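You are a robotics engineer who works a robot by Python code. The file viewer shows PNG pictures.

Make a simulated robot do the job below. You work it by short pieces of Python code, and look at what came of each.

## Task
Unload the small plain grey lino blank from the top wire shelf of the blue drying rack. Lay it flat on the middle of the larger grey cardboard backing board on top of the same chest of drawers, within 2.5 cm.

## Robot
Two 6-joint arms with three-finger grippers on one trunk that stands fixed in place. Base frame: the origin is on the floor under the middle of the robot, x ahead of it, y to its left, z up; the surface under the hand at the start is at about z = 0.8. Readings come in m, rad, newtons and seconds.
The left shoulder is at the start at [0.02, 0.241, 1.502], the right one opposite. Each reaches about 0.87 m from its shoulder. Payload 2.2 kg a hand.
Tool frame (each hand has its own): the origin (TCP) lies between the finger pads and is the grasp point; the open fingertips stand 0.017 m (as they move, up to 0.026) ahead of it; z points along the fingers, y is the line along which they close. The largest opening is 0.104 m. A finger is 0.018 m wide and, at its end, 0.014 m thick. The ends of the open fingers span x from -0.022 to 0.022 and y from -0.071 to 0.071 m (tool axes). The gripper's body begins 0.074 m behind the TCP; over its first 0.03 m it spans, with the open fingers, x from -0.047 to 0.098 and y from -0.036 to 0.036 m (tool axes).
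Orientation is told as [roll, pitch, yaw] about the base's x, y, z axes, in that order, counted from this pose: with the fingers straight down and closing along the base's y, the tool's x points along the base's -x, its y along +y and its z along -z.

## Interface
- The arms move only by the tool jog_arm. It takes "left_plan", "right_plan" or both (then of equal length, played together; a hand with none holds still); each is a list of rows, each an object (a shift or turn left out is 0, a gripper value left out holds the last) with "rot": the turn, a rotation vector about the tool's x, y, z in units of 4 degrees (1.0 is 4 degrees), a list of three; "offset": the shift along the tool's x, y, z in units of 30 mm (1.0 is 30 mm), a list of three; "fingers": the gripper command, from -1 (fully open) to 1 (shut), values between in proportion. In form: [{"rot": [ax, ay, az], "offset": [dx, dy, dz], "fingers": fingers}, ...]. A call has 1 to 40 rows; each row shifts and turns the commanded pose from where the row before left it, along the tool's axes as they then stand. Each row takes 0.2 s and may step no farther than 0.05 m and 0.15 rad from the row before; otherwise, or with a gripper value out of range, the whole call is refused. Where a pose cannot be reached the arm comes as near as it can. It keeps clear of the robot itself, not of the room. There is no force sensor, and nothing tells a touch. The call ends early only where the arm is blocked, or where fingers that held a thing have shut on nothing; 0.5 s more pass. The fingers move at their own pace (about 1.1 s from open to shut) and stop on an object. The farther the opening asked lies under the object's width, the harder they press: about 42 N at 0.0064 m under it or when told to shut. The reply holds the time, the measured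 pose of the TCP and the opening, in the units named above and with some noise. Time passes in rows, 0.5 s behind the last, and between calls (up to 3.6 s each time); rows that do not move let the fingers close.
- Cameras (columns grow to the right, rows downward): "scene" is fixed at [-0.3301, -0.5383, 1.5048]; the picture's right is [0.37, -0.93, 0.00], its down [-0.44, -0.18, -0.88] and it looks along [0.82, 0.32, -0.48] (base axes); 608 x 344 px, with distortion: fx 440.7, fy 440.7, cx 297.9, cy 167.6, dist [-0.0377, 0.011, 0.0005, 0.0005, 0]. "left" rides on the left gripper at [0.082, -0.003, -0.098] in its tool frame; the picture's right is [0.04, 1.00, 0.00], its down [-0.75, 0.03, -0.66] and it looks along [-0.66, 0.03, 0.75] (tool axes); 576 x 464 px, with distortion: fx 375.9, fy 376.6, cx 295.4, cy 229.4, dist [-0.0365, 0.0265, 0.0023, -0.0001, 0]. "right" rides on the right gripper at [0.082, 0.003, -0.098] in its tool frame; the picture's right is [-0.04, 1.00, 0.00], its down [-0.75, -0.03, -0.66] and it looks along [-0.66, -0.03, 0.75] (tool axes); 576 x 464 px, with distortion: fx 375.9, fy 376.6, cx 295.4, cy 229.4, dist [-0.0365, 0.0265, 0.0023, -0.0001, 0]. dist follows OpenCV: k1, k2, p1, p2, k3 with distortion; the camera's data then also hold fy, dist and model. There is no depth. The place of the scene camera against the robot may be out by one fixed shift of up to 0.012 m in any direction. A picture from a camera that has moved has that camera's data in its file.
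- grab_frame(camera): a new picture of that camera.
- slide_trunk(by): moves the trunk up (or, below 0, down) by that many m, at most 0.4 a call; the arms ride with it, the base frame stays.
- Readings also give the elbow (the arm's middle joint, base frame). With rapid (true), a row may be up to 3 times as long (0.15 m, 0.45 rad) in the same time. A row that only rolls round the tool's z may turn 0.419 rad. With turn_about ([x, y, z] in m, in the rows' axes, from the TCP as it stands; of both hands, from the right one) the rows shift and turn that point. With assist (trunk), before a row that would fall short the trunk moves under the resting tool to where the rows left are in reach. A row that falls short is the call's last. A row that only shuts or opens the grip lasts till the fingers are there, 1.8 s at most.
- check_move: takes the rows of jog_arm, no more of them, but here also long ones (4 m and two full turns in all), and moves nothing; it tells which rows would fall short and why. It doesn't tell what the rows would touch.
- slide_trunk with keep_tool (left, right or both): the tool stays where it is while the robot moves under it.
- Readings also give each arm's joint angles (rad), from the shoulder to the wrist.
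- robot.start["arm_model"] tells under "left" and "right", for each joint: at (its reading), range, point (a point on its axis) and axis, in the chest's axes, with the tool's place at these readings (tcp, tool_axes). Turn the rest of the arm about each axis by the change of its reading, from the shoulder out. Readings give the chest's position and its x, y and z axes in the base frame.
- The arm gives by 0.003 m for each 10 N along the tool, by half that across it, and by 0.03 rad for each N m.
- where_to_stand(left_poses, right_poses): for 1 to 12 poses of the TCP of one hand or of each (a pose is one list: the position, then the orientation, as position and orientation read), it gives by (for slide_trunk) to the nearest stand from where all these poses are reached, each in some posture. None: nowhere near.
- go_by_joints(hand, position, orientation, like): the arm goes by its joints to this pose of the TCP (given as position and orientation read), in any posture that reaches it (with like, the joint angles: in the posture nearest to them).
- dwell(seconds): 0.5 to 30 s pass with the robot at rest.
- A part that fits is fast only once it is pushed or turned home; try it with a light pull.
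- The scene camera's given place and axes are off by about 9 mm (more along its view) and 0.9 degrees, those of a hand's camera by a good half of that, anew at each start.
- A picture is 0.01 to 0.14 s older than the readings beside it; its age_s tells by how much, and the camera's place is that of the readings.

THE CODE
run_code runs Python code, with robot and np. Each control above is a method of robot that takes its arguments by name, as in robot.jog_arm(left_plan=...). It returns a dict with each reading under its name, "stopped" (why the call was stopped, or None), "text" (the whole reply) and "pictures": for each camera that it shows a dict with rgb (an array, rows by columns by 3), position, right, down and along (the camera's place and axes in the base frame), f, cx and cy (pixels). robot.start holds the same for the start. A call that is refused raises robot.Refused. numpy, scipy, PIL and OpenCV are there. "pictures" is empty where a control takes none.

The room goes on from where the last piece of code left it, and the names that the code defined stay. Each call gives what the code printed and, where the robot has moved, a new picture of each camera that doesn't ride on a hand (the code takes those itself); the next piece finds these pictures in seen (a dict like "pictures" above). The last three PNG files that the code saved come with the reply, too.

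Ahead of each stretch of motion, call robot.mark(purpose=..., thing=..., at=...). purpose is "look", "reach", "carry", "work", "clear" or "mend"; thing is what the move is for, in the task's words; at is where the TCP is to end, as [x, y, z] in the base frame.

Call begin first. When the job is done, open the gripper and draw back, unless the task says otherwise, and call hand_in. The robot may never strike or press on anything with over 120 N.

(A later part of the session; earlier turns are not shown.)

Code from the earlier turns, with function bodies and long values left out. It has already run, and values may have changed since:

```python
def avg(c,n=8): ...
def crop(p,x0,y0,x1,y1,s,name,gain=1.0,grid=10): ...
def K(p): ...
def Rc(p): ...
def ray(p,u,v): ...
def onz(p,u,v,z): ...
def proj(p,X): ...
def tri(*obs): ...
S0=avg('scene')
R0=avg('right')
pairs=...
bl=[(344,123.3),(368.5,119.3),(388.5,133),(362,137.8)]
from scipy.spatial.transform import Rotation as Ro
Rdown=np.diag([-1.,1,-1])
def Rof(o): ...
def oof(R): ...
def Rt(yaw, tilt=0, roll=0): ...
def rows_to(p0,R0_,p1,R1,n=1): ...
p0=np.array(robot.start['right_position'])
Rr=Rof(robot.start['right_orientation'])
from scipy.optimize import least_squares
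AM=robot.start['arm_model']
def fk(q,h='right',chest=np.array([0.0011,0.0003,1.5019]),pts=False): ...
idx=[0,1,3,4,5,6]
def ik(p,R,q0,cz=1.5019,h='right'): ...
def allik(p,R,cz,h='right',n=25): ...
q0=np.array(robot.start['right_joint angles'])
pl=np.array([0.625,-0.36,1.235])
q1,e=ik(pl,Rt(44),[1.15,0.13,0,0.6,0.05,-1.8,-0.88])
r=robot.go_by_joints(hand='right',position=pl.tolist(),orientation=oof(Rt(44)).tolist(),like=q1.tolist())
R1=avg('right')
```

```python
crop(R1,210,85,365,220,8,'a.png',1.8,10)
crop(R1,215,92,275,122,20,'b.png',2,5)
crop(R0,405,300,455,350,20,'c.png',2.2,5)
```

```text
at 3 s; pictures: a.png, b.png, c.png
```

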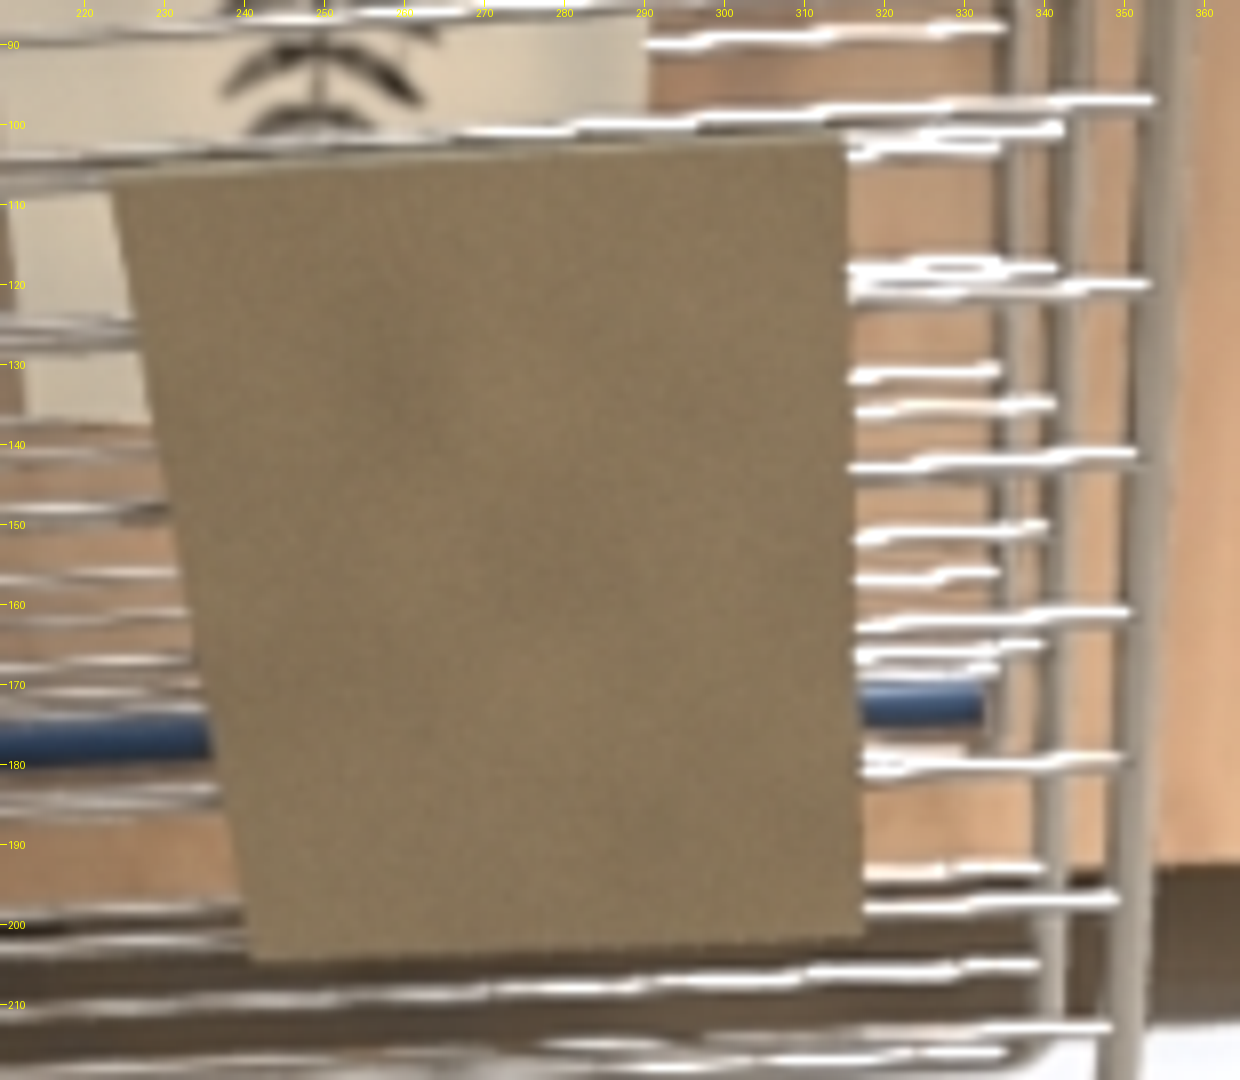

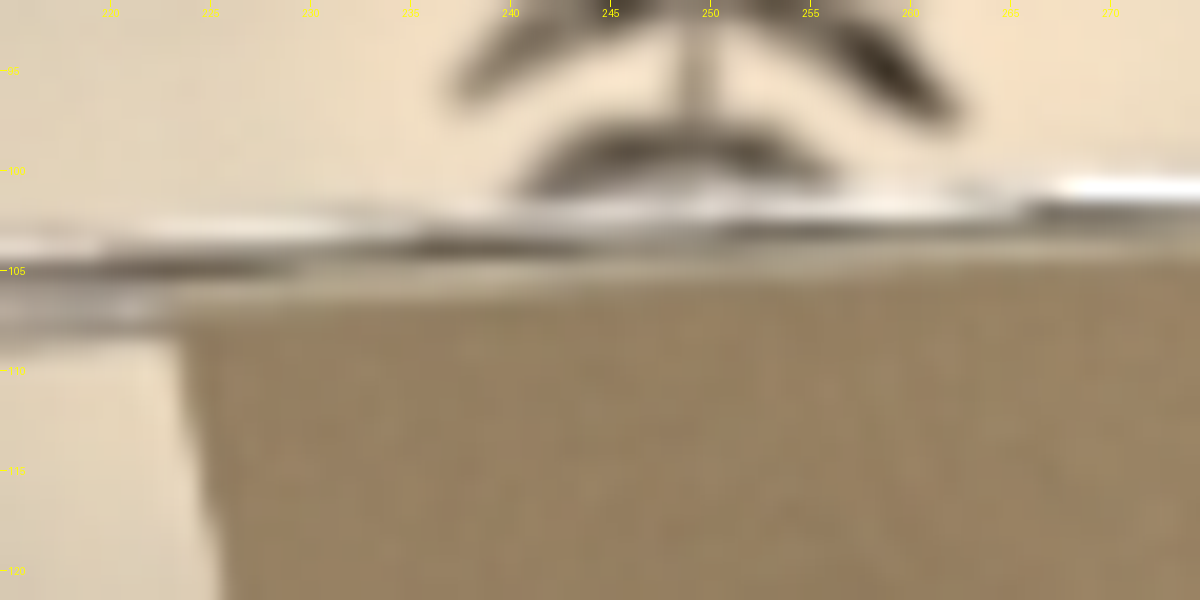

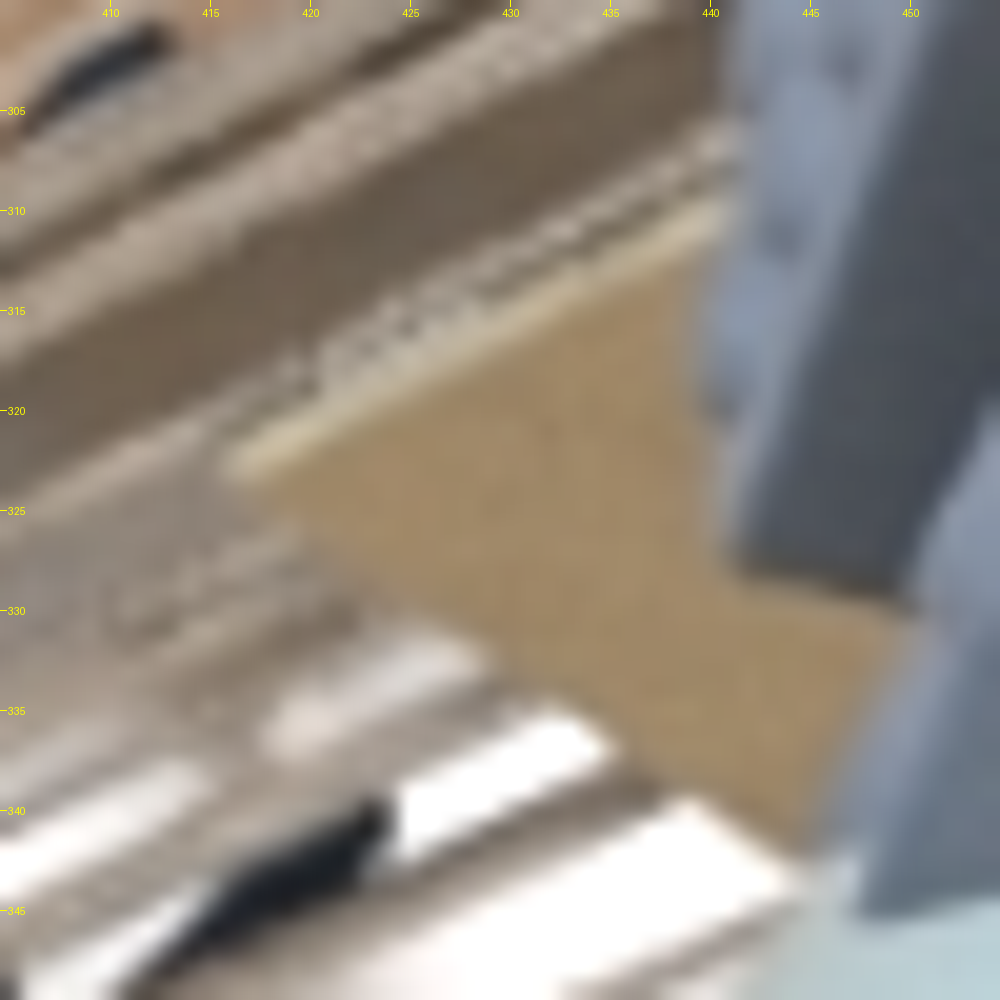

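```python
b1=[(317.3,201.2),(240.6,204.8),(223.0,107.6),(315.3,102.3)]
print(tri((R0,416.6,323.8),(R1,*b1[2])))
for a,b in zip(bl,b1): print(tri((S0,*a),(R1,*b)))
print('far front corner',tri((R0,559,343.5),(R1,346,264.5)))
print('print back near',tri((R0,357,237),(R1,201.3,19)),'front near',tri((R0,411.5,205),(R1,293,22.5)),'back far',tri((R0,400.5,279),(R1,212.8,136.8)))
for z in (1.06,1.07):
    C=np.array([onz(R1,*b,z) for b in b1]);print(z,C,C.mean(0),np.linalg.norm(C-np.roll(C,-1,0),axis=1),[round(np.degrees(np.arctan2(*(C[(i+1)%4]-C[i])[[1,0]])),1) for i in range(4)])
    W=np.array([onz(R1,*b,z-.004) for b in [(353,97),(352.5,120),(351.5,141),(350.5,161),(349.5,179),(349,197),(348,213)]]);print(W,np.linalg.norm(np.diff(W,axis=0),axis=1))
S1=avg('scene')
crop(S1,340,0,440,90,10,'a.png',1.4,10)
crop(S0,390,60,500,150,10,'b.png',1.4,10)
crop(R1,40,140,170,330,6,'c.png',1.8,10)
```

```text
(array([ 0.6957, -0.3742,  1.039 ]), [0.0019, 0.0019])
(array([ 0.706 , -0.2596,  1.0558]), [0.0024, 0.0024])
(array([ 0.7545, -0.3121,  1.0575]), [0.0011, 0.0011])
(array([ 0.6885, -0.3782,  1.0564]), [0.0002, 0.0002])
(array([ 0.6394, -0.3252,  1.0542]), [0.0024, 0.0024])
far front corner (array([ 0.762 , -0.1577,  1.0313]), [0.0023, 0.0023])
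print back near (array([ 0.7077, -0.4284,  0.8543]), [0.0017, 0.0017]) front near (array([ 0.6407, -0.3475,  0.8564]), [0.0019, 0.0019]) back far (array([ 0.8292, -0.3347,  0.8443]), [0.0011, 0.0011])
1.06 [[ 0.7034 -0.2647  1.06  ]
 [ 0.7526 -0.3142  1.06  ]
 [ 0.6868 -0.3788  1.06  ]
 [ 0.6378 -0.3296  1.06  ]] [ 0.6952 -0.3218  1.06  ] [0.0699 0.0922 0.0695 0.0922] [np.float64(-45.2), np.float64(-135.5), np.float64(134.9), np.float64(44.7)]
[[ 0.617  -0.31    1.056 ]
 [ 0.6299 -0.2967  1.056 ]
 [ 0.6428 -0.2839  1.056 ]
 [ 0.6562 -0.2708  1.056 ]
 [ 0.6691 -0.2581  1.056 ]
 [ 0.6828 -0.2442  1.056 ]
 [ 0.6962 -0.2312  1.056 ]] [0.0185 0.0182 0.0187 0.0181 0.0195 0.0186]
1.07 [[ 0.6983 -0.2702  1.07  ]
 [ 0.7457 -0.3179  1.07  ]
 [ 0.6823 -0.3802  1.07  ]
 [ 0.6351 -0.3327  1.07  ]] [ 0.6903 -0.3253  1.07  ] [0.0673 0.0888 0.067  0.0889] [np.float64(-45.2), np.float64(-135.5), np.float64(134.9), np.float64(44.7)]
[[ 0.6151 -0.3138  1.066 ]
 [ 0.6275 -0.301   1.066 ]
 [ 0.64   -0.2887  1.066 ]
 [ 0.6528 -0.276   1.066 ]
 [ 0.6653 -0.2638  1.066 ]
 [ 0.6785 -0.2504  1.066 ]
 [ 0.6914 -0.2379  1.066 ]] [0.0178 0.0175 0.018  0.0175 0.0188 0.018 ]
at 3 s; pictures: a.png, b.png, c.png
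```

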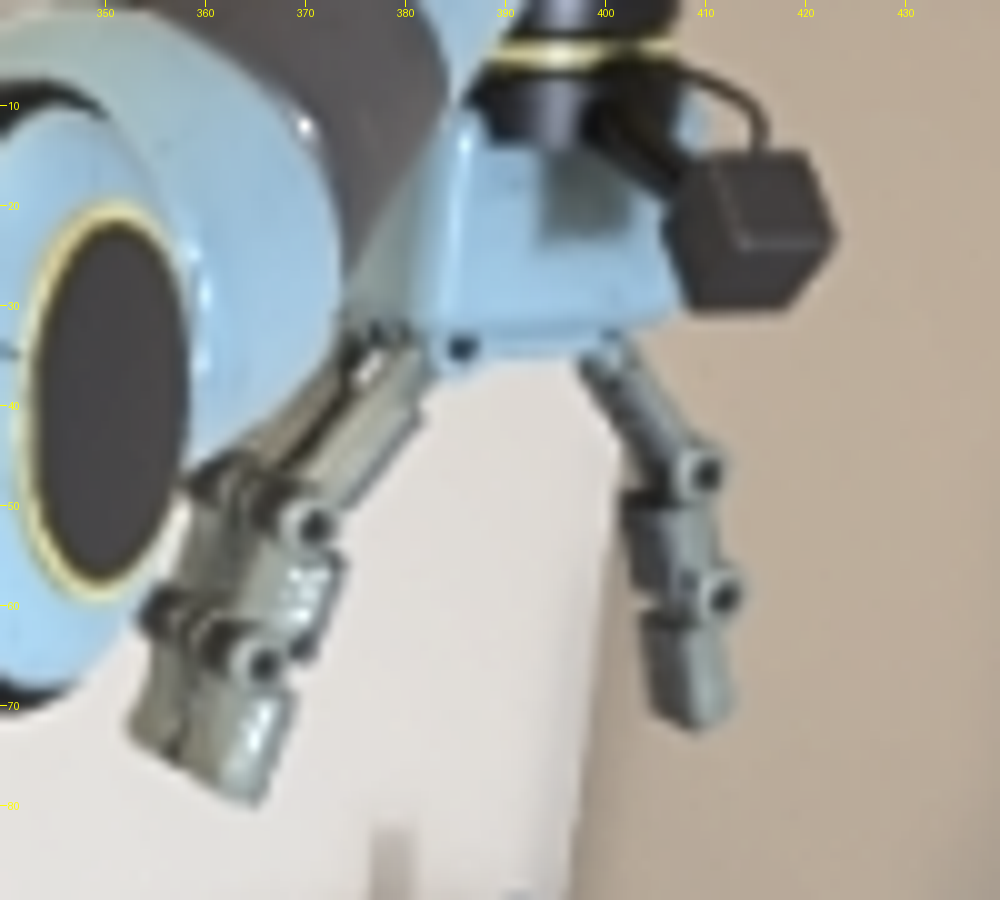

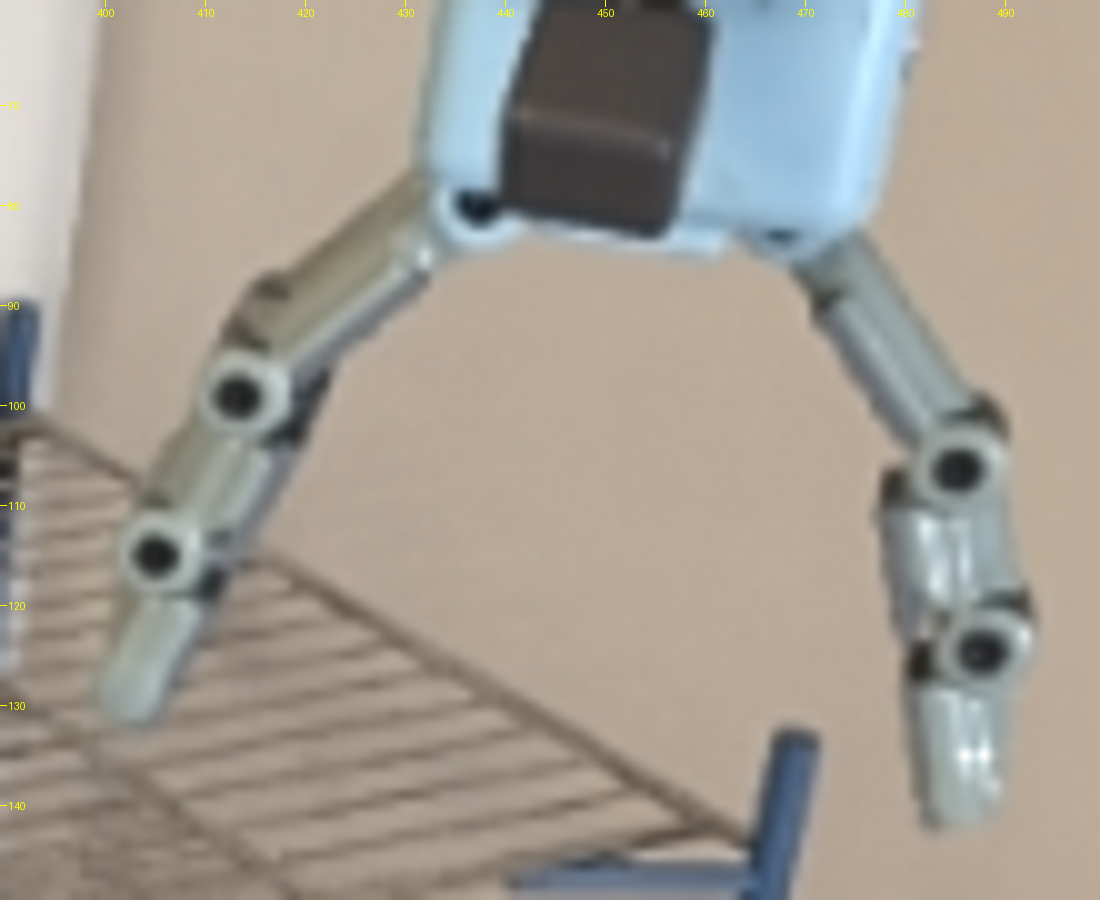

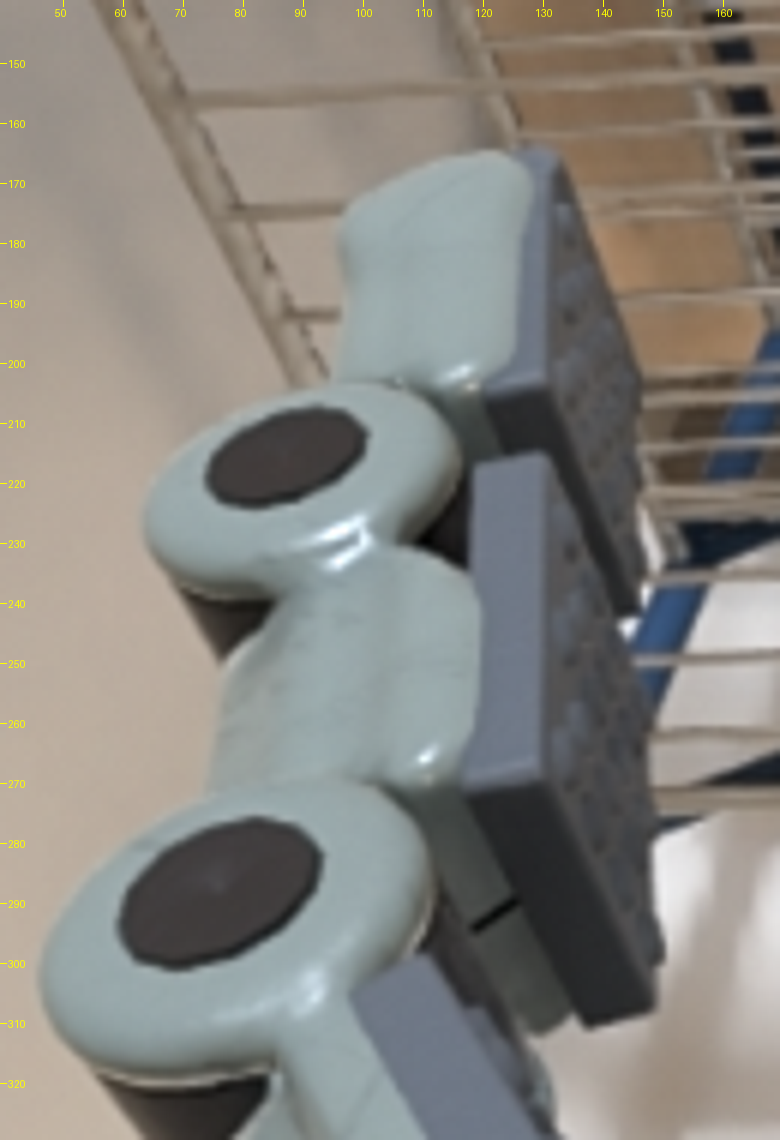

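```python
crop(R1,430,105,576,345,5,'a.png',1.8,10)
crop(R1,110,150,370,290,5,'b.png',1.8,10)
crop(S1,195,160,400,344,6,'c.png',1.3,10)
print(R0['position'],R1['position'],Rc(R1))
```

```text
[ 0.2747 -0.5142  1.3283] [ 0.564  -0.4158  1.3324] [[-0.6641  0.5636  0.4912]
 [ 0.7476  0.4986  0.4386]
 [ 0.0023  0.6585 -0.7526]]
at 3 s; pictures: a.png, b.png, c.png
```

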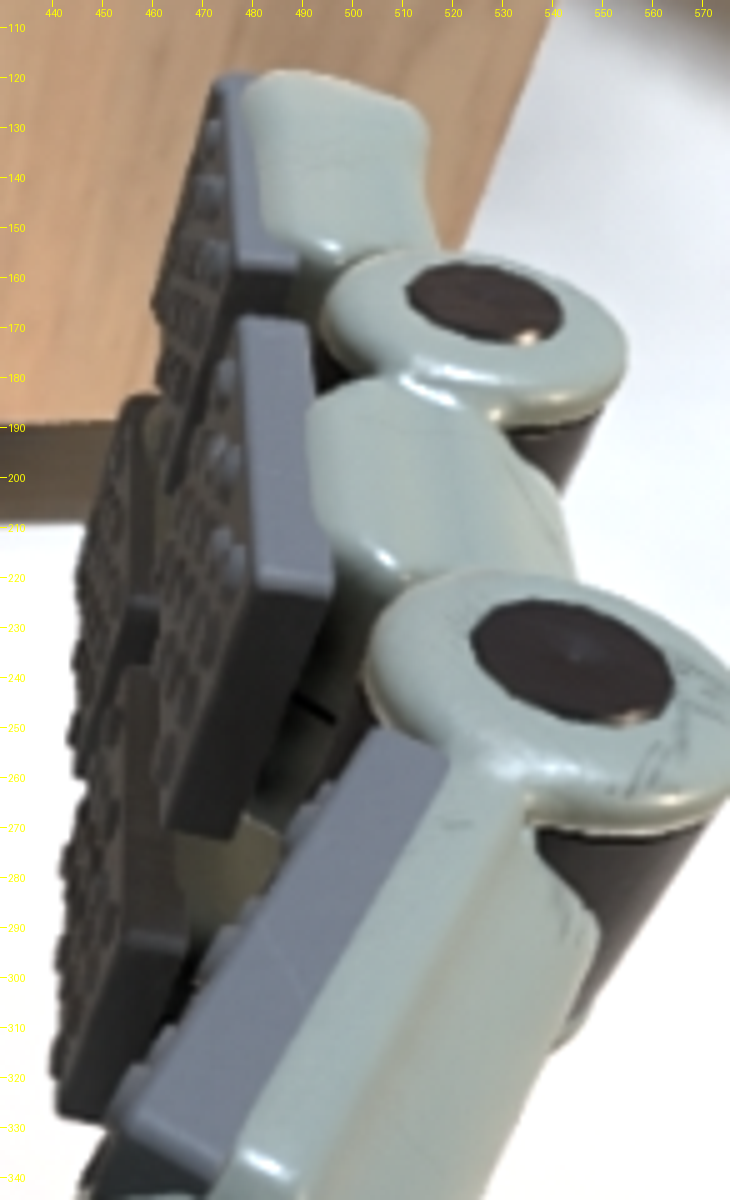

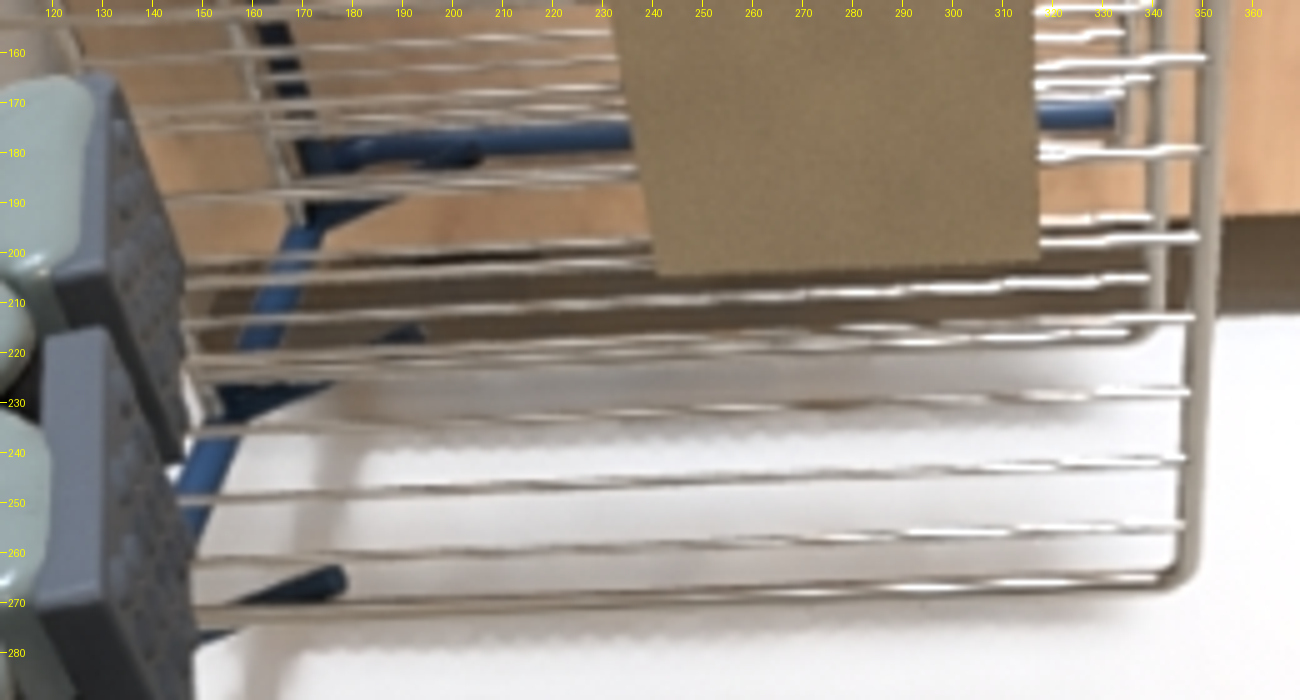

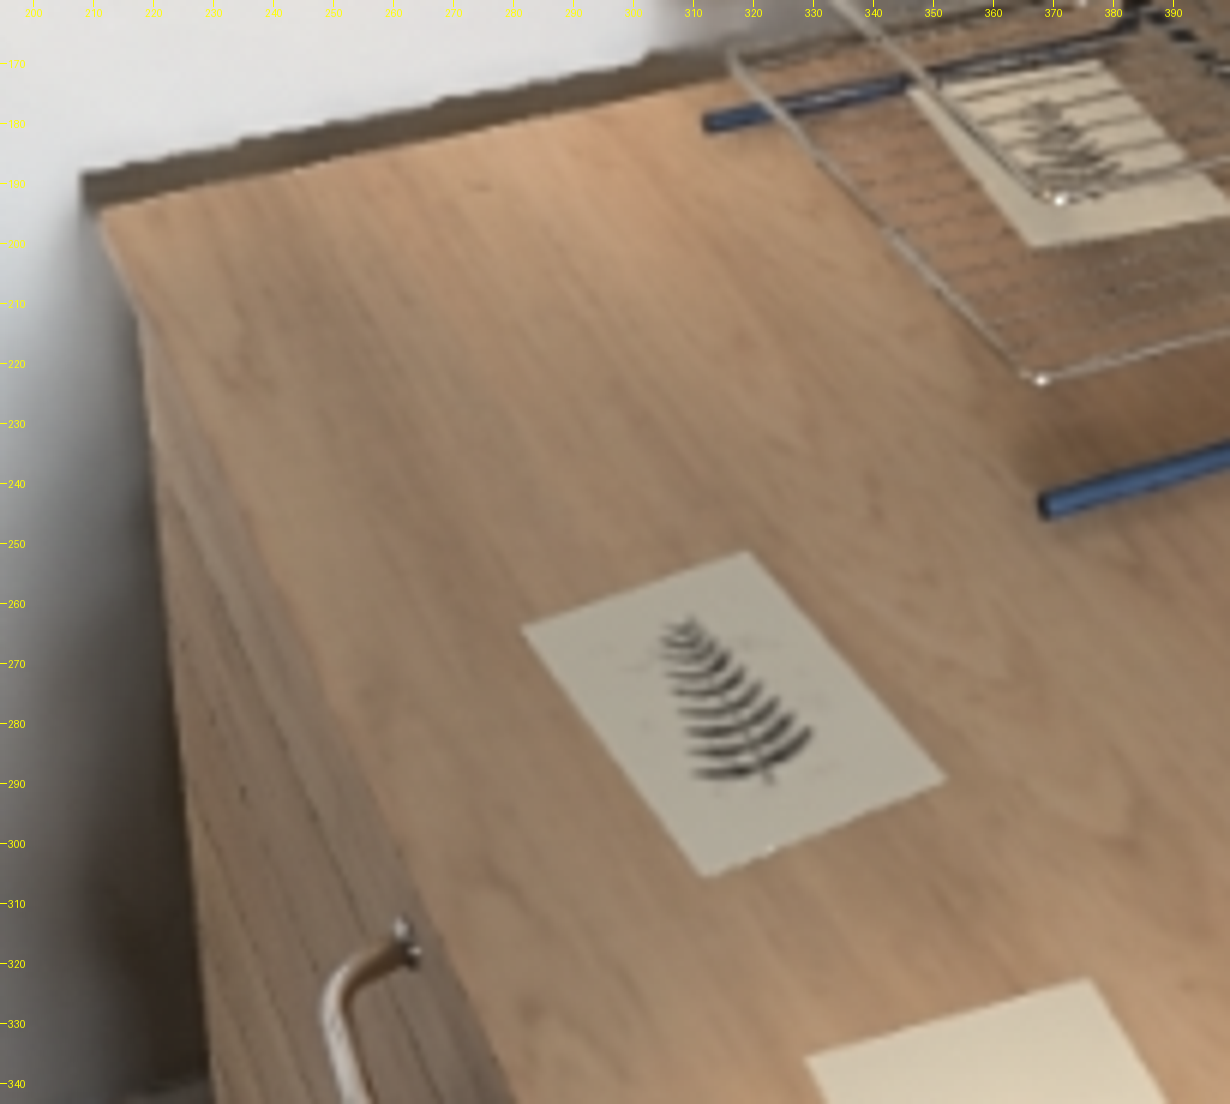

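```python
def pose(r): return np.array(r['right_position']),Rof(r['right_orientation'])
T1=pose(r);T0=pose(robot.start)
for T,p in ((T0,R0),(T1,R1)): print(T[1].T@(p['position']-T[0]),'\n',T[1].T@Rc(p))
ct=T0[1].T@(R0['position']-T0[0]);cR=Ro.from_matrix(T0[1].T@Rc(R0)).as_matrix()
def tool_from(p):
    R=Ro.from_matrix(Rc(p)).as_matrix()@cR.T; return p['position']-R@ct,R
views={'R0':R0,'R1':R1}
world={k:{'S':a,'R0':b} for k,(a,b) in pairs.items()}
world['board1']={'S':(404.5,267.8),'R0':(323.2,96.2)};world['board2']={'S':(440,256.3),'R0':(275.3,144.3)}
world['board3']={'S':(483.5,297.2),'R0':(195.6,79.8)};world['board4']={'S':(445.3,312),'R0':(241.5,18.5)}
world['pr1']['S']=(319.2,251);world['pr2']['S']=(281.2,264);world['pr3']['S']=(352.3,289.2)
del world['blank back near']
for i in range(4): world['b%d'%i]={'S':bl[i],'R1':b1[i]}
world['b2']['R0']=(416.6,323.8)
world['top front far']={'S':(318.3,113.8),'R0':(558,343),'R1':(345.5,265)}
world['mid front far']={'S':(317.3,143),'R1':(339,216.5)}
world['far foot']={'S':(312,180),'R1':(332.3,172.3)}
world['far strut mid']={'R0':(423.5,341),'R1':(193.5,216)}
world['far strut low']={'R0':(412.5,301.5),'R1':(205,180)}
world['far strut top']={'S':(378,107.5),'R1':(177.5,265.3)}
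world['print back near']['R1']=(201.3,19);world['print front near']['R1']=(293,22.5);world['print back far']['R1']=(212.8,136.8)
# tool-fixed points: hand px, scene px at pose R0, scene px at R1
toolp={'f_dist':((526.5,165),(405,115),(365.5,66)),'f_mid':((544,237),(413.3,99.2),(370.8,52)),
       't_dist':((87,215.5),(487.7,124.6),(411.7,59)),'t_mid':((76.3,288.3),(485.2,106.5),(409.8,46.8))}
known=[((0.009,-0.052,0.017),(132.5,163.5)),((-0.009,-0.052,0.017),(146.5,202)),((0.022,0.052,0.017),(472.5,118.5)),((0.004,0.052,0.017),(459.5,165.5)),((-0.004,0.052,0.017),(454.5,183.5))]
groups=[['board1','board2','board3','board4'],['pr1','pr2','pr3'],['b0','b1','b2','b3'],['top front near','top front far'],['mid front near','mid front far'],['foot tip','far foot'],['print back near','print front near','print back far']]
def pj(p,o,R,X):
    q=(X-o)@R;x,y=q[0]/q[2],q[1]/q[2];k1,k2,p1,p2,k3=p['dist'];r2=x*x+y*y;s=1+k1*r2+k2*r2*r2
    return np.array([p['f']*(x*s+2*p1*x*y+p2*(r2+2*x*x))+p['cx'],p['fy']*(y*s+p1*(r2+2*y*y)+2*p2*x*y)+p['cy']])
rv=lambda v:Ro.from_rotvec(v).as_matrix()
def BA(kw=1/3.,verbose=True,sig={}):
    names=list(world);vn=list(views);tn=list(toolp)
    X0=[tri(*[((S0 if v=='S' else views[v]),*uv) for v,uv in world[k].items()])[0] for k in names]
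    Y0=[[.024,.064,-.01],[.024,.064,-.035],[.01,-.064,-.01],[.01,-.064,-.035]]
    TT={v:tool_from(views[v]) for v in vn}
    nv=len(vn);x0=np.r_[np.zeros(12+6*nv),np.ravel(X0),np.ravel(Y0)]
    def un(x):
        cams={'S':(S0['position']+x[:3],rv(x[3:6])@Ro.from_matrix(Rc(S0)).as_matrix())}
        c=ct+x[6:9];C=rv(x[9:12])@cR;tl={}
        for i,v in enumerate(vn):
            d=x[12+6*i:18+6*i];t=TT[v][0]+d[:3];R=rv(d[3:])@TT[v][1];tl[v]=(t,R);cams[v]=(t+R@c,R@C)
        Z=x[12+6*nv:].reshape(-1,3)
        return cams,(c,C),tl,dict(zip(names,Z)),dict(zip(tn,Z[len(names):]))
    def f(x,lab=None):
        cams,(c,C),tl,X,Y=un(x);o=[x[:3]/.009,x[3:6]/.01,x[6:9]/.0035,x[9:12]/.007]
        for i in range(nv): o+=[x[12+6*i:15+6*i]/.0004,x[15+6*i:18+6*i]/.0012]
        for k in names:
            for v,uv in world[k].items():
                e=pj(S0 if v=='S' else R0,*cams[v],X[k])-uv;o.append(e/(sig.get(k,.6) if v!='S' else .6))
                if lab is not None: lab.append((k,v,e))
        for k in tn:
            h,s0,s1=toolp[k];es=[pj(R0,c,C,Y[k])-h]+[pj(S0,*cams['S'],tl[v][0]+tl[v][1]@Y[k])-s for v,s in (('R0',s0),('R1',s1))]
            o+=[es[0]/1.,es[1]/.35,es[2]/.35]
            if lab is not None: lab.append((k,'',np.ravel(es)))
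        for a,b in (('f_dist','t_dist'),('f_mid','t_mid')): o.append(np.array([Y[a][0]-Y[b][0]-.013,Y[a][1]+Y[b][1],Y[a][2]-Y[b][2]])/.0005)
        for Pk,uv in known:
            e=pj(R0,c,C,np.array(Pk))-uv;o.append(e*kw)
            if lab is not None: lab.append((Pk,'',e))
        for g in groups:
            z=np.array([X[k][2] for k in g]);o.append((z-z.mean())/.001)
        o.append([(X['board1'][2]-X['pr1'][2]-.002)/.0015])
        return np.concatenate(o)
    s=least_squares(f,x0,x_scale=.01,loss='soft_l1',f_scale=2)
    cov=np.linalg.inv(s.jac.T@s.jac);sd=np.sqrt(np.diag(cov))
    out=un(s.x)
    if verbose:
        lab=[];f(s.x,lab);print('cost',s.cost,s.x[:12],sd[:12])
        for l in lab:
            if np.abs(l[2]).max()>1: print(l)
        for i,k in enumerate(names): print(k,out[3][k],sd[12+6*nv+3*i:15+6*nv+3*i])
        print(out[4])
    return out
B=BA()
```

```text
[ 0.0841  0.0032 -0.0977] 
 [[-0.0412 -0.7546 -0.655 ]
 [ 0.9992 -0.0316 -0.0265]
 [-0.0007 -0.6556  0.7552]]
[ 0.0818  0.0024 -0.0978] 
 [[-0.0427 -0.7537 -0.6557]
 [ 0.9991 -0.033  -0.0272]
 [-0.0012 -0.6563  0.7545]]
cost 35.118558442827414 [-0.0049 -0.0119 -0.0011 -0.0096  0.0098  0.0219 -0.0142 -0.0024  0.0096
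 -0.0051  0.0009 -0.0159] [0.0043 0.0025 0.0027 0.0027 0.0023 0.003  0.0008 0.0005 0.0011 0.003
 0.0027 0.003 ]
('print back far', 'R0', array([1.1956, 1.3828]))
((0.009, -0.052, 0.017), '', array([ 1.7692, -1.3498]))
((-0.009, -0.052, 0.017), '', array([3.1468, 4.6664]))
((0.022, 0.052, 0.017), '', array([-2.099 , -3.3278]))
((0.004, 0.052, 0.017), '', array([-4.1279,  2.0177]))
((-0.004, 0.052, 0.017), '', array([-4.9641,  4.2716]))
foot tip [ 0.5438 -0.3777  0.7925] [0.0023 0.0015 0.0044]
post top [ 0.7279 -0.559   1.0552] [0.0102 0.0016 0.0059]
top front near [ 0.5605 -0.3652  1.0239] [0.0024 0.0013 0.0029]
mid front near [ 0.5618 -0.363   0.9311] [0.0025 0.0014 0.0036]
low front near [ 0.56   -0.3633  0.8427] [0.003  0.0017 0.0048]
top front far [ 0.7681 -0.1504  1.0241] [0.0024 0.002  0.0028]
print back near [ 0.7177 -0.4187  0.847 ] [0.0019 0.0015 0.003 ]
print front near [ 0.6504 -0.339   0.8474] [0.0016 0.0013 0.003 ]
print back far [ 0.8309 -0.3253  0.8464] [0.0027 0.0017 0.0032]
board1 [ 0.4967 -0.4785  0.788 ] [0.0019 0.0015 0.004 ]
board2 [ 0.5718 -0.5516  0.7878] [0.0024 0.0018 0.0041]
board3 [ 0.4687 -0.6574  0.7879] [0.0019 0.0022 0.0041]
board4 [ 0.3935 -0.5845  0.7877] [0.0016 0.0017 0.004 ]
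pr1 [ 0.4748 -0.269   0.7866] [0.0017 0.0018 0.004 ]
pr2 [ 0.3936 -0.2031  0.7869] [0.0014 0.0021 0.0041]
pr3 [ 0.3821 -0.3832  0.7866] [0.0014 0.0014 0.0041]
b0 [ 0.7225 -0.2418  1.0289] [0.0017 0.0015 0.0024]
b1 [ 0.7762 -0.2947  1.0289] [0.002  0.0014 0.0025]
b2 [ 0.7064 -0.3655  1.0294] [0.0015 0.0011 0.0023]
b3 [ 0.6529 -0.3127  1.0289] [0.0012 0.0011 0.0024]
mid front far [ 0.7697 -0.1476  0.9312] [0.0025 0.0024 0.0036]
far foot [ 0.781  -0.1318  0.7924] [0.0029 0.0024 0.0044]
far strut mid [ 0.8965 -0.2938  0.9357] [0.0044 0.002  0.0045]
far strut low [ 0.9024 -0.291   0.841 ] [0.0046 0.0021 0.0053]
far strut top [ 0.9078 -0.2905  1.0151] [0.0052 0.0021 0.0044]
{'f_dist': array([ 0.0152,  0.0629, -0.0006]), 'f_mid': array([ 0.0151,  0.0531, -0.0292]), 't_dist': array([ 0.0019, -0.0628, -0.0008]), 't_mid': array([ 0.002 , -0.0533, -0.0293])}
at 3 s; pictures: none, as the robot has not moved
```

```python
print(ct, cR)
ct=np.array([0.082,0.003,-0.098])
for Pk,uv in known: print(Pk,pj(R0,ct,cR,np.array(Pk)),uv)
for i in range(3):
    p=robot.grab_frame(camera='right')['pictures']['right'];print(p['position'],p['along'],p['right'])
B=BA(kw=0.001)
```

```text
[ 0.0841  0.0032 -0.0977] [[-0.0412 -0.7545 -0.655 ]
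 [ 0.9991 -0.0316 -0.0265]
 [-0.0007 -0.6555  0.7552]]
(0.009, -0.052, 0.017) [152.5607 178.4782] (132.5, 163.5)
(-0.009, -0.052, 0.017) [165.5981 216.8685] (146.5, 202)
(0.022, 0.052, 0.017) [448.7146 134.8977] (472.5, 118.5)
(0.004, 0.052, 0.017) [437.8562 180.0104] (459.5, 165.5)
(-0.004, 0.052, 0.017) [433.57   197.7264] (454.5, 183.5)
[ 0.564  -0.4158  1.3324] [ 0.4912  0.4386 -0.7526] [-0.6641  0.7476  0.0023]
[ 0.564  -0.4158  1.3324] [ 0.4912  0.4386 -0.7526] [-0.6641  0.7476  0.0023]
[ 0.564  -0.4158  1.3324] [ 0.4912  0.4386 -0.7526] [-0.6641  0.7476  0.0023]
cost 16.24745283966884 [-0.0116 -0.0011  0.0058 -0.0106  0.0083  0.0061 -0.0054 -0.0007  0.0008
 -0.002  -0.0014 -0.002 ] [0.0047 0.003  0.004  0.0028 0.0023 0.004  0.0018 0.0005 0.0033 0.003
 0.0028 0.0037]
('print back far', 'R0', array([1.1294, 1.3971]))
((0.009, -0.052, 0.017), '', array([15.7333,  2.7964]))
((-0.009, -0.052, 0.017), '', array([15.4122,  4.7607]))
((0.022, 0.052, 0.017), '', array([-18.3384,   1.9488]))
((0.004, 0.052, 0.017), '', array([-17.0947,   2.6108]))
((-0.004, 0.052, 0.017), '', array([-16.7149,   3.2579]))
foot tip [ 0.5378 -0.3821  0.8029] [0.0026 0.0017 0.0057]
post top [ 0.7221 -0.5653  1.0634] [0.0104 0.0021 0.0069]
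top front near [ 0.554  -0.3693  1.0336] [0.0027 0.0014 0.0045]
mid front near [ 0.5555 -0.3674  0.9412] [0.0028 0.0016 0.005 ]
low front near [ 0.554  -0.3679  0.853 ] [0.0032 0.0019 0.006 ]
top front far [ 0.7647 -0.1581  1.0337] [0.0024 0.0024 0.0044]
print back near [ 0.7113 -0.4254  0.8568] [0.0023 0.002  0.0046]
print front near [ 0.6452 -0.3448  0.8573] [0.0019 0.0017 0.0046]
print back far [ 0.8259 -0.3338  0.8562] [0.0029 0.0023 0.0047]
board1 [ 0.4894 -0.4819  0.7984] [0.0023 0.0016 0.0054]
board2 [ 0.5635 -0.5559  0.7982] [0.0029 0.002  0.0054]
board3 [ 0.4589 -0.66    0.7983] [0.0027 0.0023 0.0054]
board4 [ 0.3849 -0.5861  0.7981] [0.0023 0.0018 0.0054]
pr1 [ 0.4704 -0.2729  0.7969] [0.0019 0.0019 0.0054]
pr2 [ 0.3905 -0.2062  0.7972] [0.0015 0.0022 0.0055]
pr3 [ 0.3764 -0.3853  0.7969] [0.0018 0.0014 0.0054]
b0 [ 0.7178 -0.249   1.0387] [0.0019 0.0019 0.0042]
b1 [ 0.7708 -0.3024  1.0387] [0.0023 0.0019 0.0042]
b2 [ 0.7    -0.372   1.0392] [0.0019 0.0016 0.004 ]
b3 [ 0.6473 -0.3188  1.0386] [0.0016 0.0016 0.0041]
mid front far [ 0.7665 -0.1557  0.9413] [0.0026 0.0028 0.005 ]
far foot [ 0.7786 -0.1402  0.8028] [0.0029 0.0028 0.0057]
far strut mid [ 0.8916 -0.303   0.9457] [0.0046 0.0025 0.0057]
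far strut low [ 0.8981 -0.3004  0.8507] [0.0047 0.0026 0.0064]
far strut top [ 0.903  -0.2998  1.0247] [0.0053 0.0027 0.0056]
{'f_dist': array([ 0.0214,  0.063 , -0.0099]), 'f_mid': array([ 0.0214,  0.0533, -0.0385]), 't_dist': array([ 0.0087, -0.0629, -0.0097]), 't_mid': array([ 0.0086, -0.0534, -0.0382])}
at 3 s; pictures: none, as the robot has not moved
```

```python
known=[((P_[0],np.sign(P_[1])*0.0575,P_[2]),uv) for P_,uv in known]
B=BA(kw=1/3.)
X=B[3];C=np.array([X['b%d'%i] for i in range(4)]);cb=C.mean(0)
def sides(C): return np.linalg.norm(C-np.roll(C,-1,0),axis=1),np.array([np.degrees(np.arctan2(*(C[(i+1)%4]-C[i])[[1,0]])) for i in range(4)])
D=np.array([X['board%d'%i] for i in range(1,5)]);print(cb,sides(C),D.mean(0),sides(D))
def Rg(yaw,t,rho): # lean t about the closing axis, then rho about the blank's long axis (rho>0 lowers the thumb)
    return Ro.from_euler('yxz',np.radians([-t,rho,yaw])).as_matrix()@Rdown
ya=44.8;U=np.array([np.cos(np.radians(ya)),np.sin(np.radians(ya)),0]);V=np.array([-U[1],U[0],0]);Z=np.array([0,0,1.])
RG=Rg(ya,15,2.5)
print('corners',RG@[0.022,0.0375,0.022],RG@[0.009,-0.0375,0.022])
tip=cb-0.017*U+0.002*V
pg=tip-RG@[0,0,0.022];print(pg)
ph=pg.copy();ph[2]=1.25
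qn=np.array(r['right_joint angles'])
print(ik(ph,RG,qn),ik(pg,RG,qn,1.34),ik(pg,RG,qn,1.31))
print(robot.check_move(right_plan=rows_to(*T1,ph,RG,5))['text'])
```

```text
cost 17.135094679043302 [-0.0108 -0.0025  0.0059 -0.0108  0.0083  0.0083 -0.0065 -0.0009  0.0008
 -0.0019 -0.0014 -0.004 ] [0.0044 0.0023 0.0027 0.0027 0.0023 0.0027 0.0007 0.0005 0.0009 0.0029
 0.0027 0.0026]
('print back far', 'R0', array([1.1367, 1.4008]))
((-0.009, np.float64(-0.0575), 0.017), '', array([0.5186, 2.5754]))
((0.022, np.float64(0.0575), 0.017), '', array([-0.3091, -1.615 ]))
((-0.004, np.float64(0.0575), 0.017), '', array([-1.0991,  0.4287]))
foot tip [ 0.5388 -0.3816  0.8027] [0.0023 0.0015 0.0044]
post top [ 0.7231 -0.5645  1.0635] [0.0103 0.0016 0.0059]
top front near [ 0.5549 -0.3688  1.0335] [0.0023 0.0012 0.0029]
mid front near [ 0.5564 -0.3669  0.9411] [0.0025 0.0014 0.0036]
low front near [ 0.5548 -0.3674  0.8528] [0.003  0.0017 0.0048]
top front far [ 0.7652 -0.157   1.0336] [0.0023 0.002  0.0027]
print back near [ 0.7124 -0.4246  0.8567] [0.0019 0.0014 0.003 ]
print front near [ 0.646  -0.3441  0.8571] [0.0016 0.0012 0.0029]
print back far [ 0.8267 -0.3326  0.8561] [0.0027 0.0016 0.0031]
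board1 [ 0.4905 -0.4816  0.7982] [0.0018 0.0014 0.004 ]
board2 [ 0.5647 -0.5555  0.7981] [0.0024 0.0017 0.0041]
board3 [ 0.4603 -0.6598  0.7981] [0.0019 0.0022 0.0041]
board4 [ 0.3862 -0.5861  0.7979] [0.0015 0.0017 0.004 ]
pr1 [ 0.4711 -0.2725  0.7968] [0.0017 0.0018 0.004 ]
pr2 [ 0.3909 -0.206   0.797 ] [0.0014 0.0021 0.0041]
pr3 [ 0.3773 -0.3852  0.7967] [0.0013 0.0014 0.0041]
b0 [ 0.7185 -0.248   1.0386] [0.0016 0.0014 0.0024]
b1 [ 0.7716 -0.3013  1.0386] [0.002  0.0013 0.0024]
b2 [ 0.701  -0.3712  1.0391] [0.0015 0.001  0.0022]
b3 [ 0.6481 -0.318   1.0385] [0.0012 0.001  0.0023]
mid front far [ 0.767  -0.1546  0.9412] [0.0025 0.0023 0.0036]
far foot [ 0.7791 -0.1391  0.8026] [0.0028 0.0023 0.0044]
far strut mid [ 0.8925 -0.3018  0.9455] [0.0044 0.0018 0.0045]
far strut low [ 0.899  -0.2991  0.8506] [0.0046 0.002  0.0053]
far strut top [ 0.9038 -0.2985  1.0246] [0.0052 0.002  0.0044]
{'f_dist': array([ 0.0203,  0.0629, -0.0099]), 'f_mid': array([ 0.0203,  0.0533, -0.0385]), 't_dist': array([ 0.0075, -0.0629, -0.0098]), 't_mid': array([ 0.0075, -0.0534, -0.0383])}
[ 0.7098 -0.3096  1.0387] (array([0.0753, 0.0994, 0.0749, 0.0992]), array([ -45.0991, -135.3452,  134.8107,   44.8406])) [ 0.4755 -0.5707  0.7981] (array([0.1047, 0.1476, 0.1046, 0.1476]), array([ -44.8764, -135.0037,  135.1402,   45.0424]))
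corners [-0.0383  0.0165 -0.0253] [ 0.0235 -0.028  -0.0252]
[ 0.6929 -0.3248  1.0599]
(array([ 1.2484,  0.2051,  0.    ,  0.5065,  0.3056, -1.6424, -0.9268]), np.float64(1.7164629459133182e-10)) (array([ 1.2314,  0.203 ,  0.    ,  0.4522,  0.307 , -1.5737, -0.9449]), np.float64(1.9210236705042097e-09)) (array([ 1.25  ,  0.2052,  0.    ,  0.5089,  0.3054, -1.6464, -0.9259]), np.float64(1.5878628947308054e-10))
every row is in reach
at 3 s; pictures: scene
```

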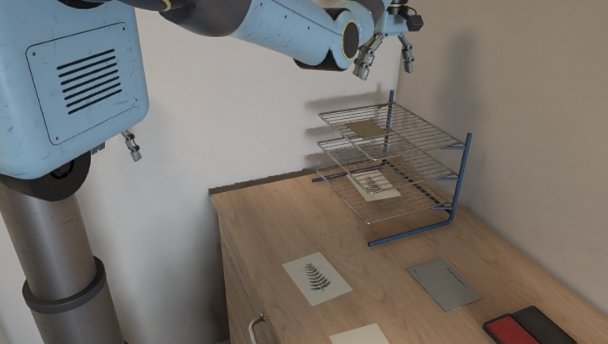

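```python
def rows_path(poses,fing=None):
    rows=[]
    for i in range(1,len(poses)):
        (pa,Ra),(pb,Rb)=poses[i-1],poses[i]
        d={'offset':(Ra.T@(pb-pa)/.03).tolist(),'rot':(np.degrees(Ro.from_matrix(Ra.T@Rb).as_rotvec())/4).tolist()}
        if fing is not None: d['fingers']=float(fing if np.isscalar(fing) else fing[i-1])
        rows.append(d)
    return rows
def line(A,Bp,n):
    w=Ro.from_matrix(A[1].T@Bp[1]).as_rotvec();s=np.linspace(0,1,n+1);s=.5*s+.5*(3*s**2-2*s**3)
    return [(A[0]+(Bp[0]-A[0])*k,A[1]@rv(w*k)) for k in s]
cmdw=lambda w:1-2*w/0.104
robot.mark(purpose='reach',thing='grey lino blank',at=pg.tolist())
r=robot.jog_arm(right_plan=rows_path(line((pl,Rt(44)),(ph,RG),5),cmdw(0.086)))
print(r['text'],ph,oof(RG))
R2=avg('right');S2=avg('scene')
crop(R2,0,0,576,464,2,'a.png',1.5,20)
crop(S2,350,0,450,90,10,'b.png',1.4,10)
```

```text
time_s: 4.8
left_position: [0.3876, 0.2406, 1.0206]
left_orientation: [0.0, 0.0, 0.001]
left_width: 0.104
left_joint angles: [0.077, 0.0, 0.0, 1.817, -0.002, -1.895, 0.0]
left_elbow: [0.0764, 0.2404, 1.1627]
right_position: [0.6934, -0.3228, 1.2486]
right_orientation: [0.048, -0.257, 0.771]
right_width: 0.0862
right_joint angles: [1.253, 0.202, 0.0, 0.501, 0.302, -1.642, -0.927]
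right_elbow: [0.3496, -0.3102, 1.4266]
right joints allow a turn about the tool's z of: [3.84, -2.094]
trunk travel left (down, up): [-0.693, 0.048]
chest position: [0.0014, 0.0004, 1.5019]
chest axes: [[1.0, 0.0, -0.001], [0.0, 1.0, 0.0001], [0.001, -0.0001, 1.0]] [ 0.6929 -0.3248  1.25  ] [ 0.0452 -0.2615  0.7702]
at 5 s; pictures: scene, a.png, b.png
```

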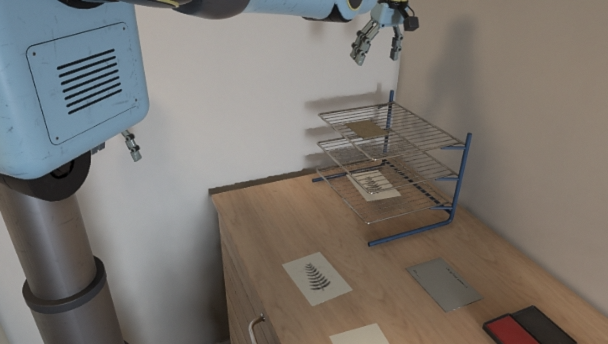

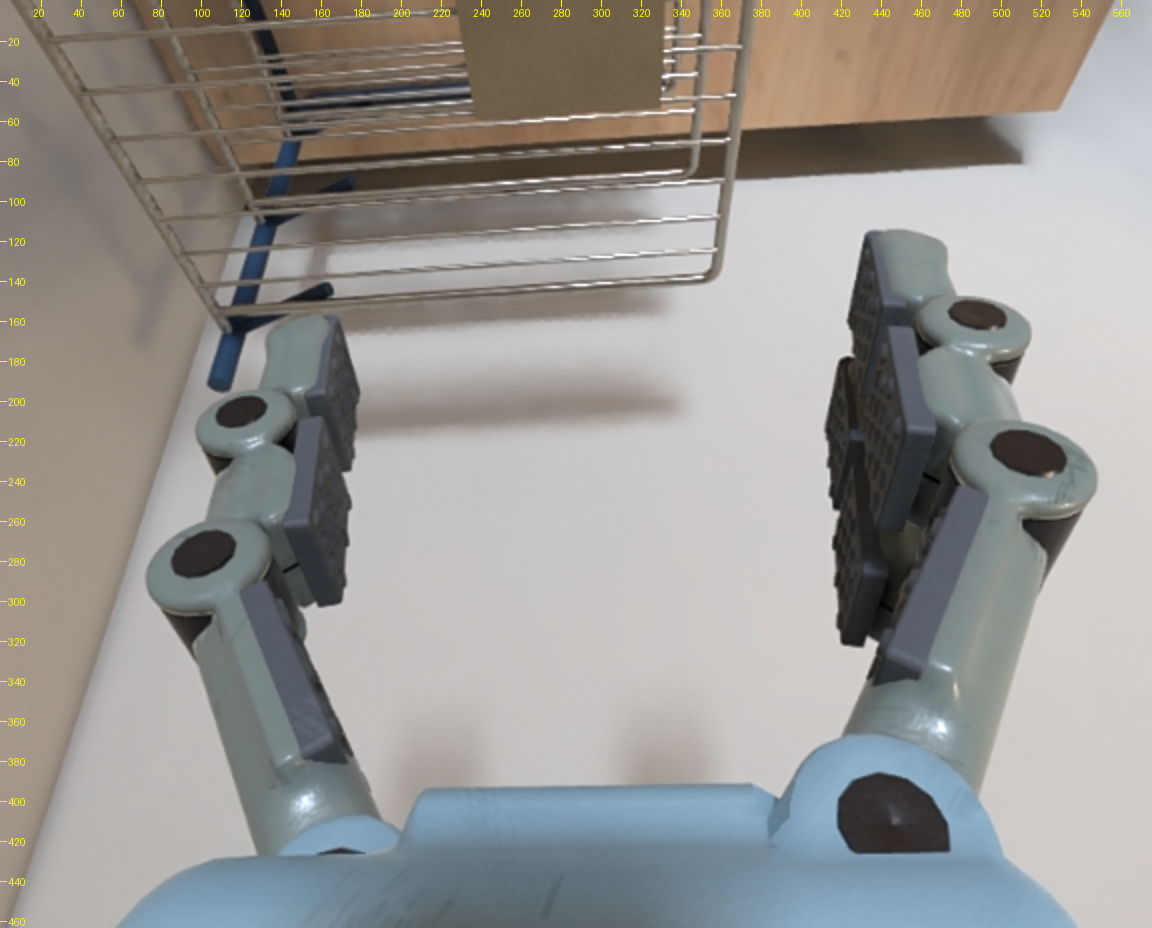

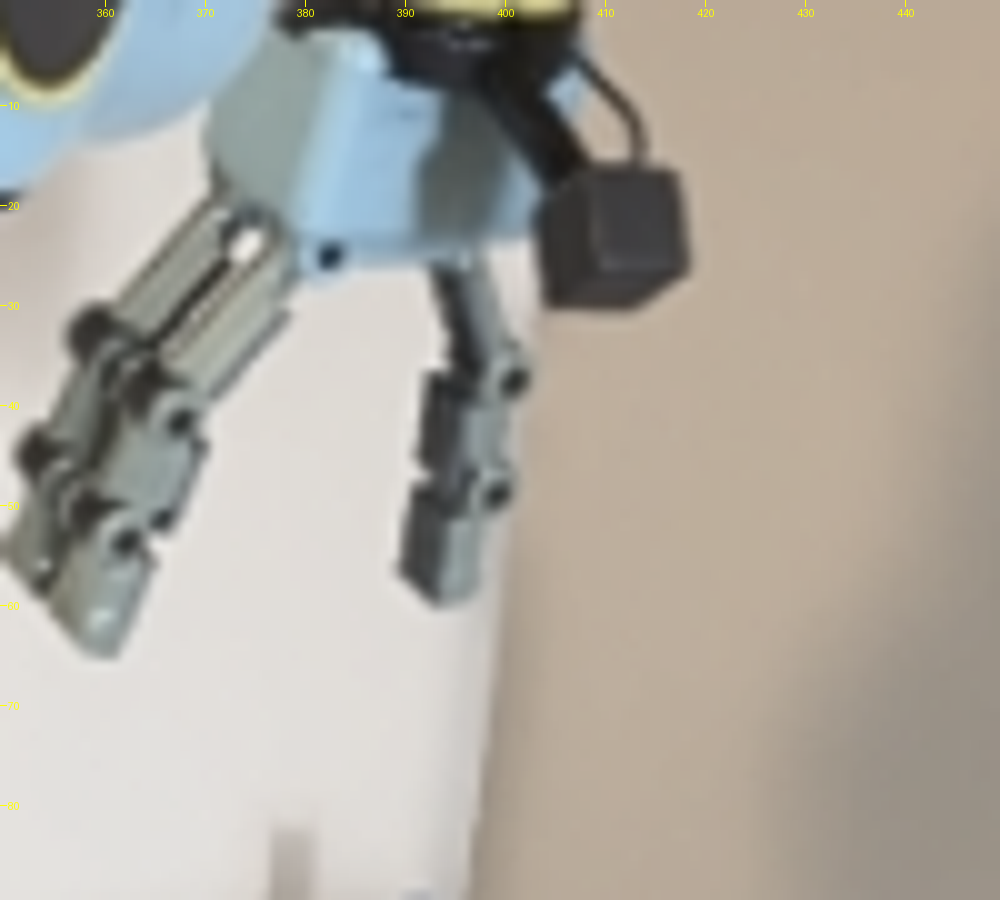

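```python
r=robot.slide_trunk(by=-0.16)
print(r['text'])
R3=avg('right');S3=avg('scene')
crop(R3,0,0,576,464,2,'a.png',1.5,20)
crop(S3,325,60,425,150,10,'b.png',1.4,10)
crop(R2,200,0,390,160,6,'c.png',1.8,10)
```

```text
time_s: 7.3
left_position: [0.3873, 0.2416, 0.8623]
left_orientation: [0.0, 0.0, 0.001]
left_width: 0.104
left_joint angles: [0.08, 0.002, 0.0, 1.831, 0.0, -1.899, 0.0]
left_elbow: [0.0777, 0.2423, 1.0032]
right_position: [0.6922, -0.324, 1.0914]
right_orientation: [0.046, -0.259, 0.772]
right_width: 0.0862
right_joint angles: [1.244, 0.204, 0.0, 0.545, 0.307, -1.665, -0.92]
right_elbow: [0.3522, -0.3098, 1.2579]
trunk travel left (down, up): [-0.533, 0.208]
chest position: [0.0041, 0.0002, 1.3416]
chest axes: [[0.9999, 0.0, -0.0129], [0.0, 1.0, -0.0001], [0.0129, 0.0001, 0.9999]]
at 7 s; pictures: scene, a.png, b.png, c.png
```

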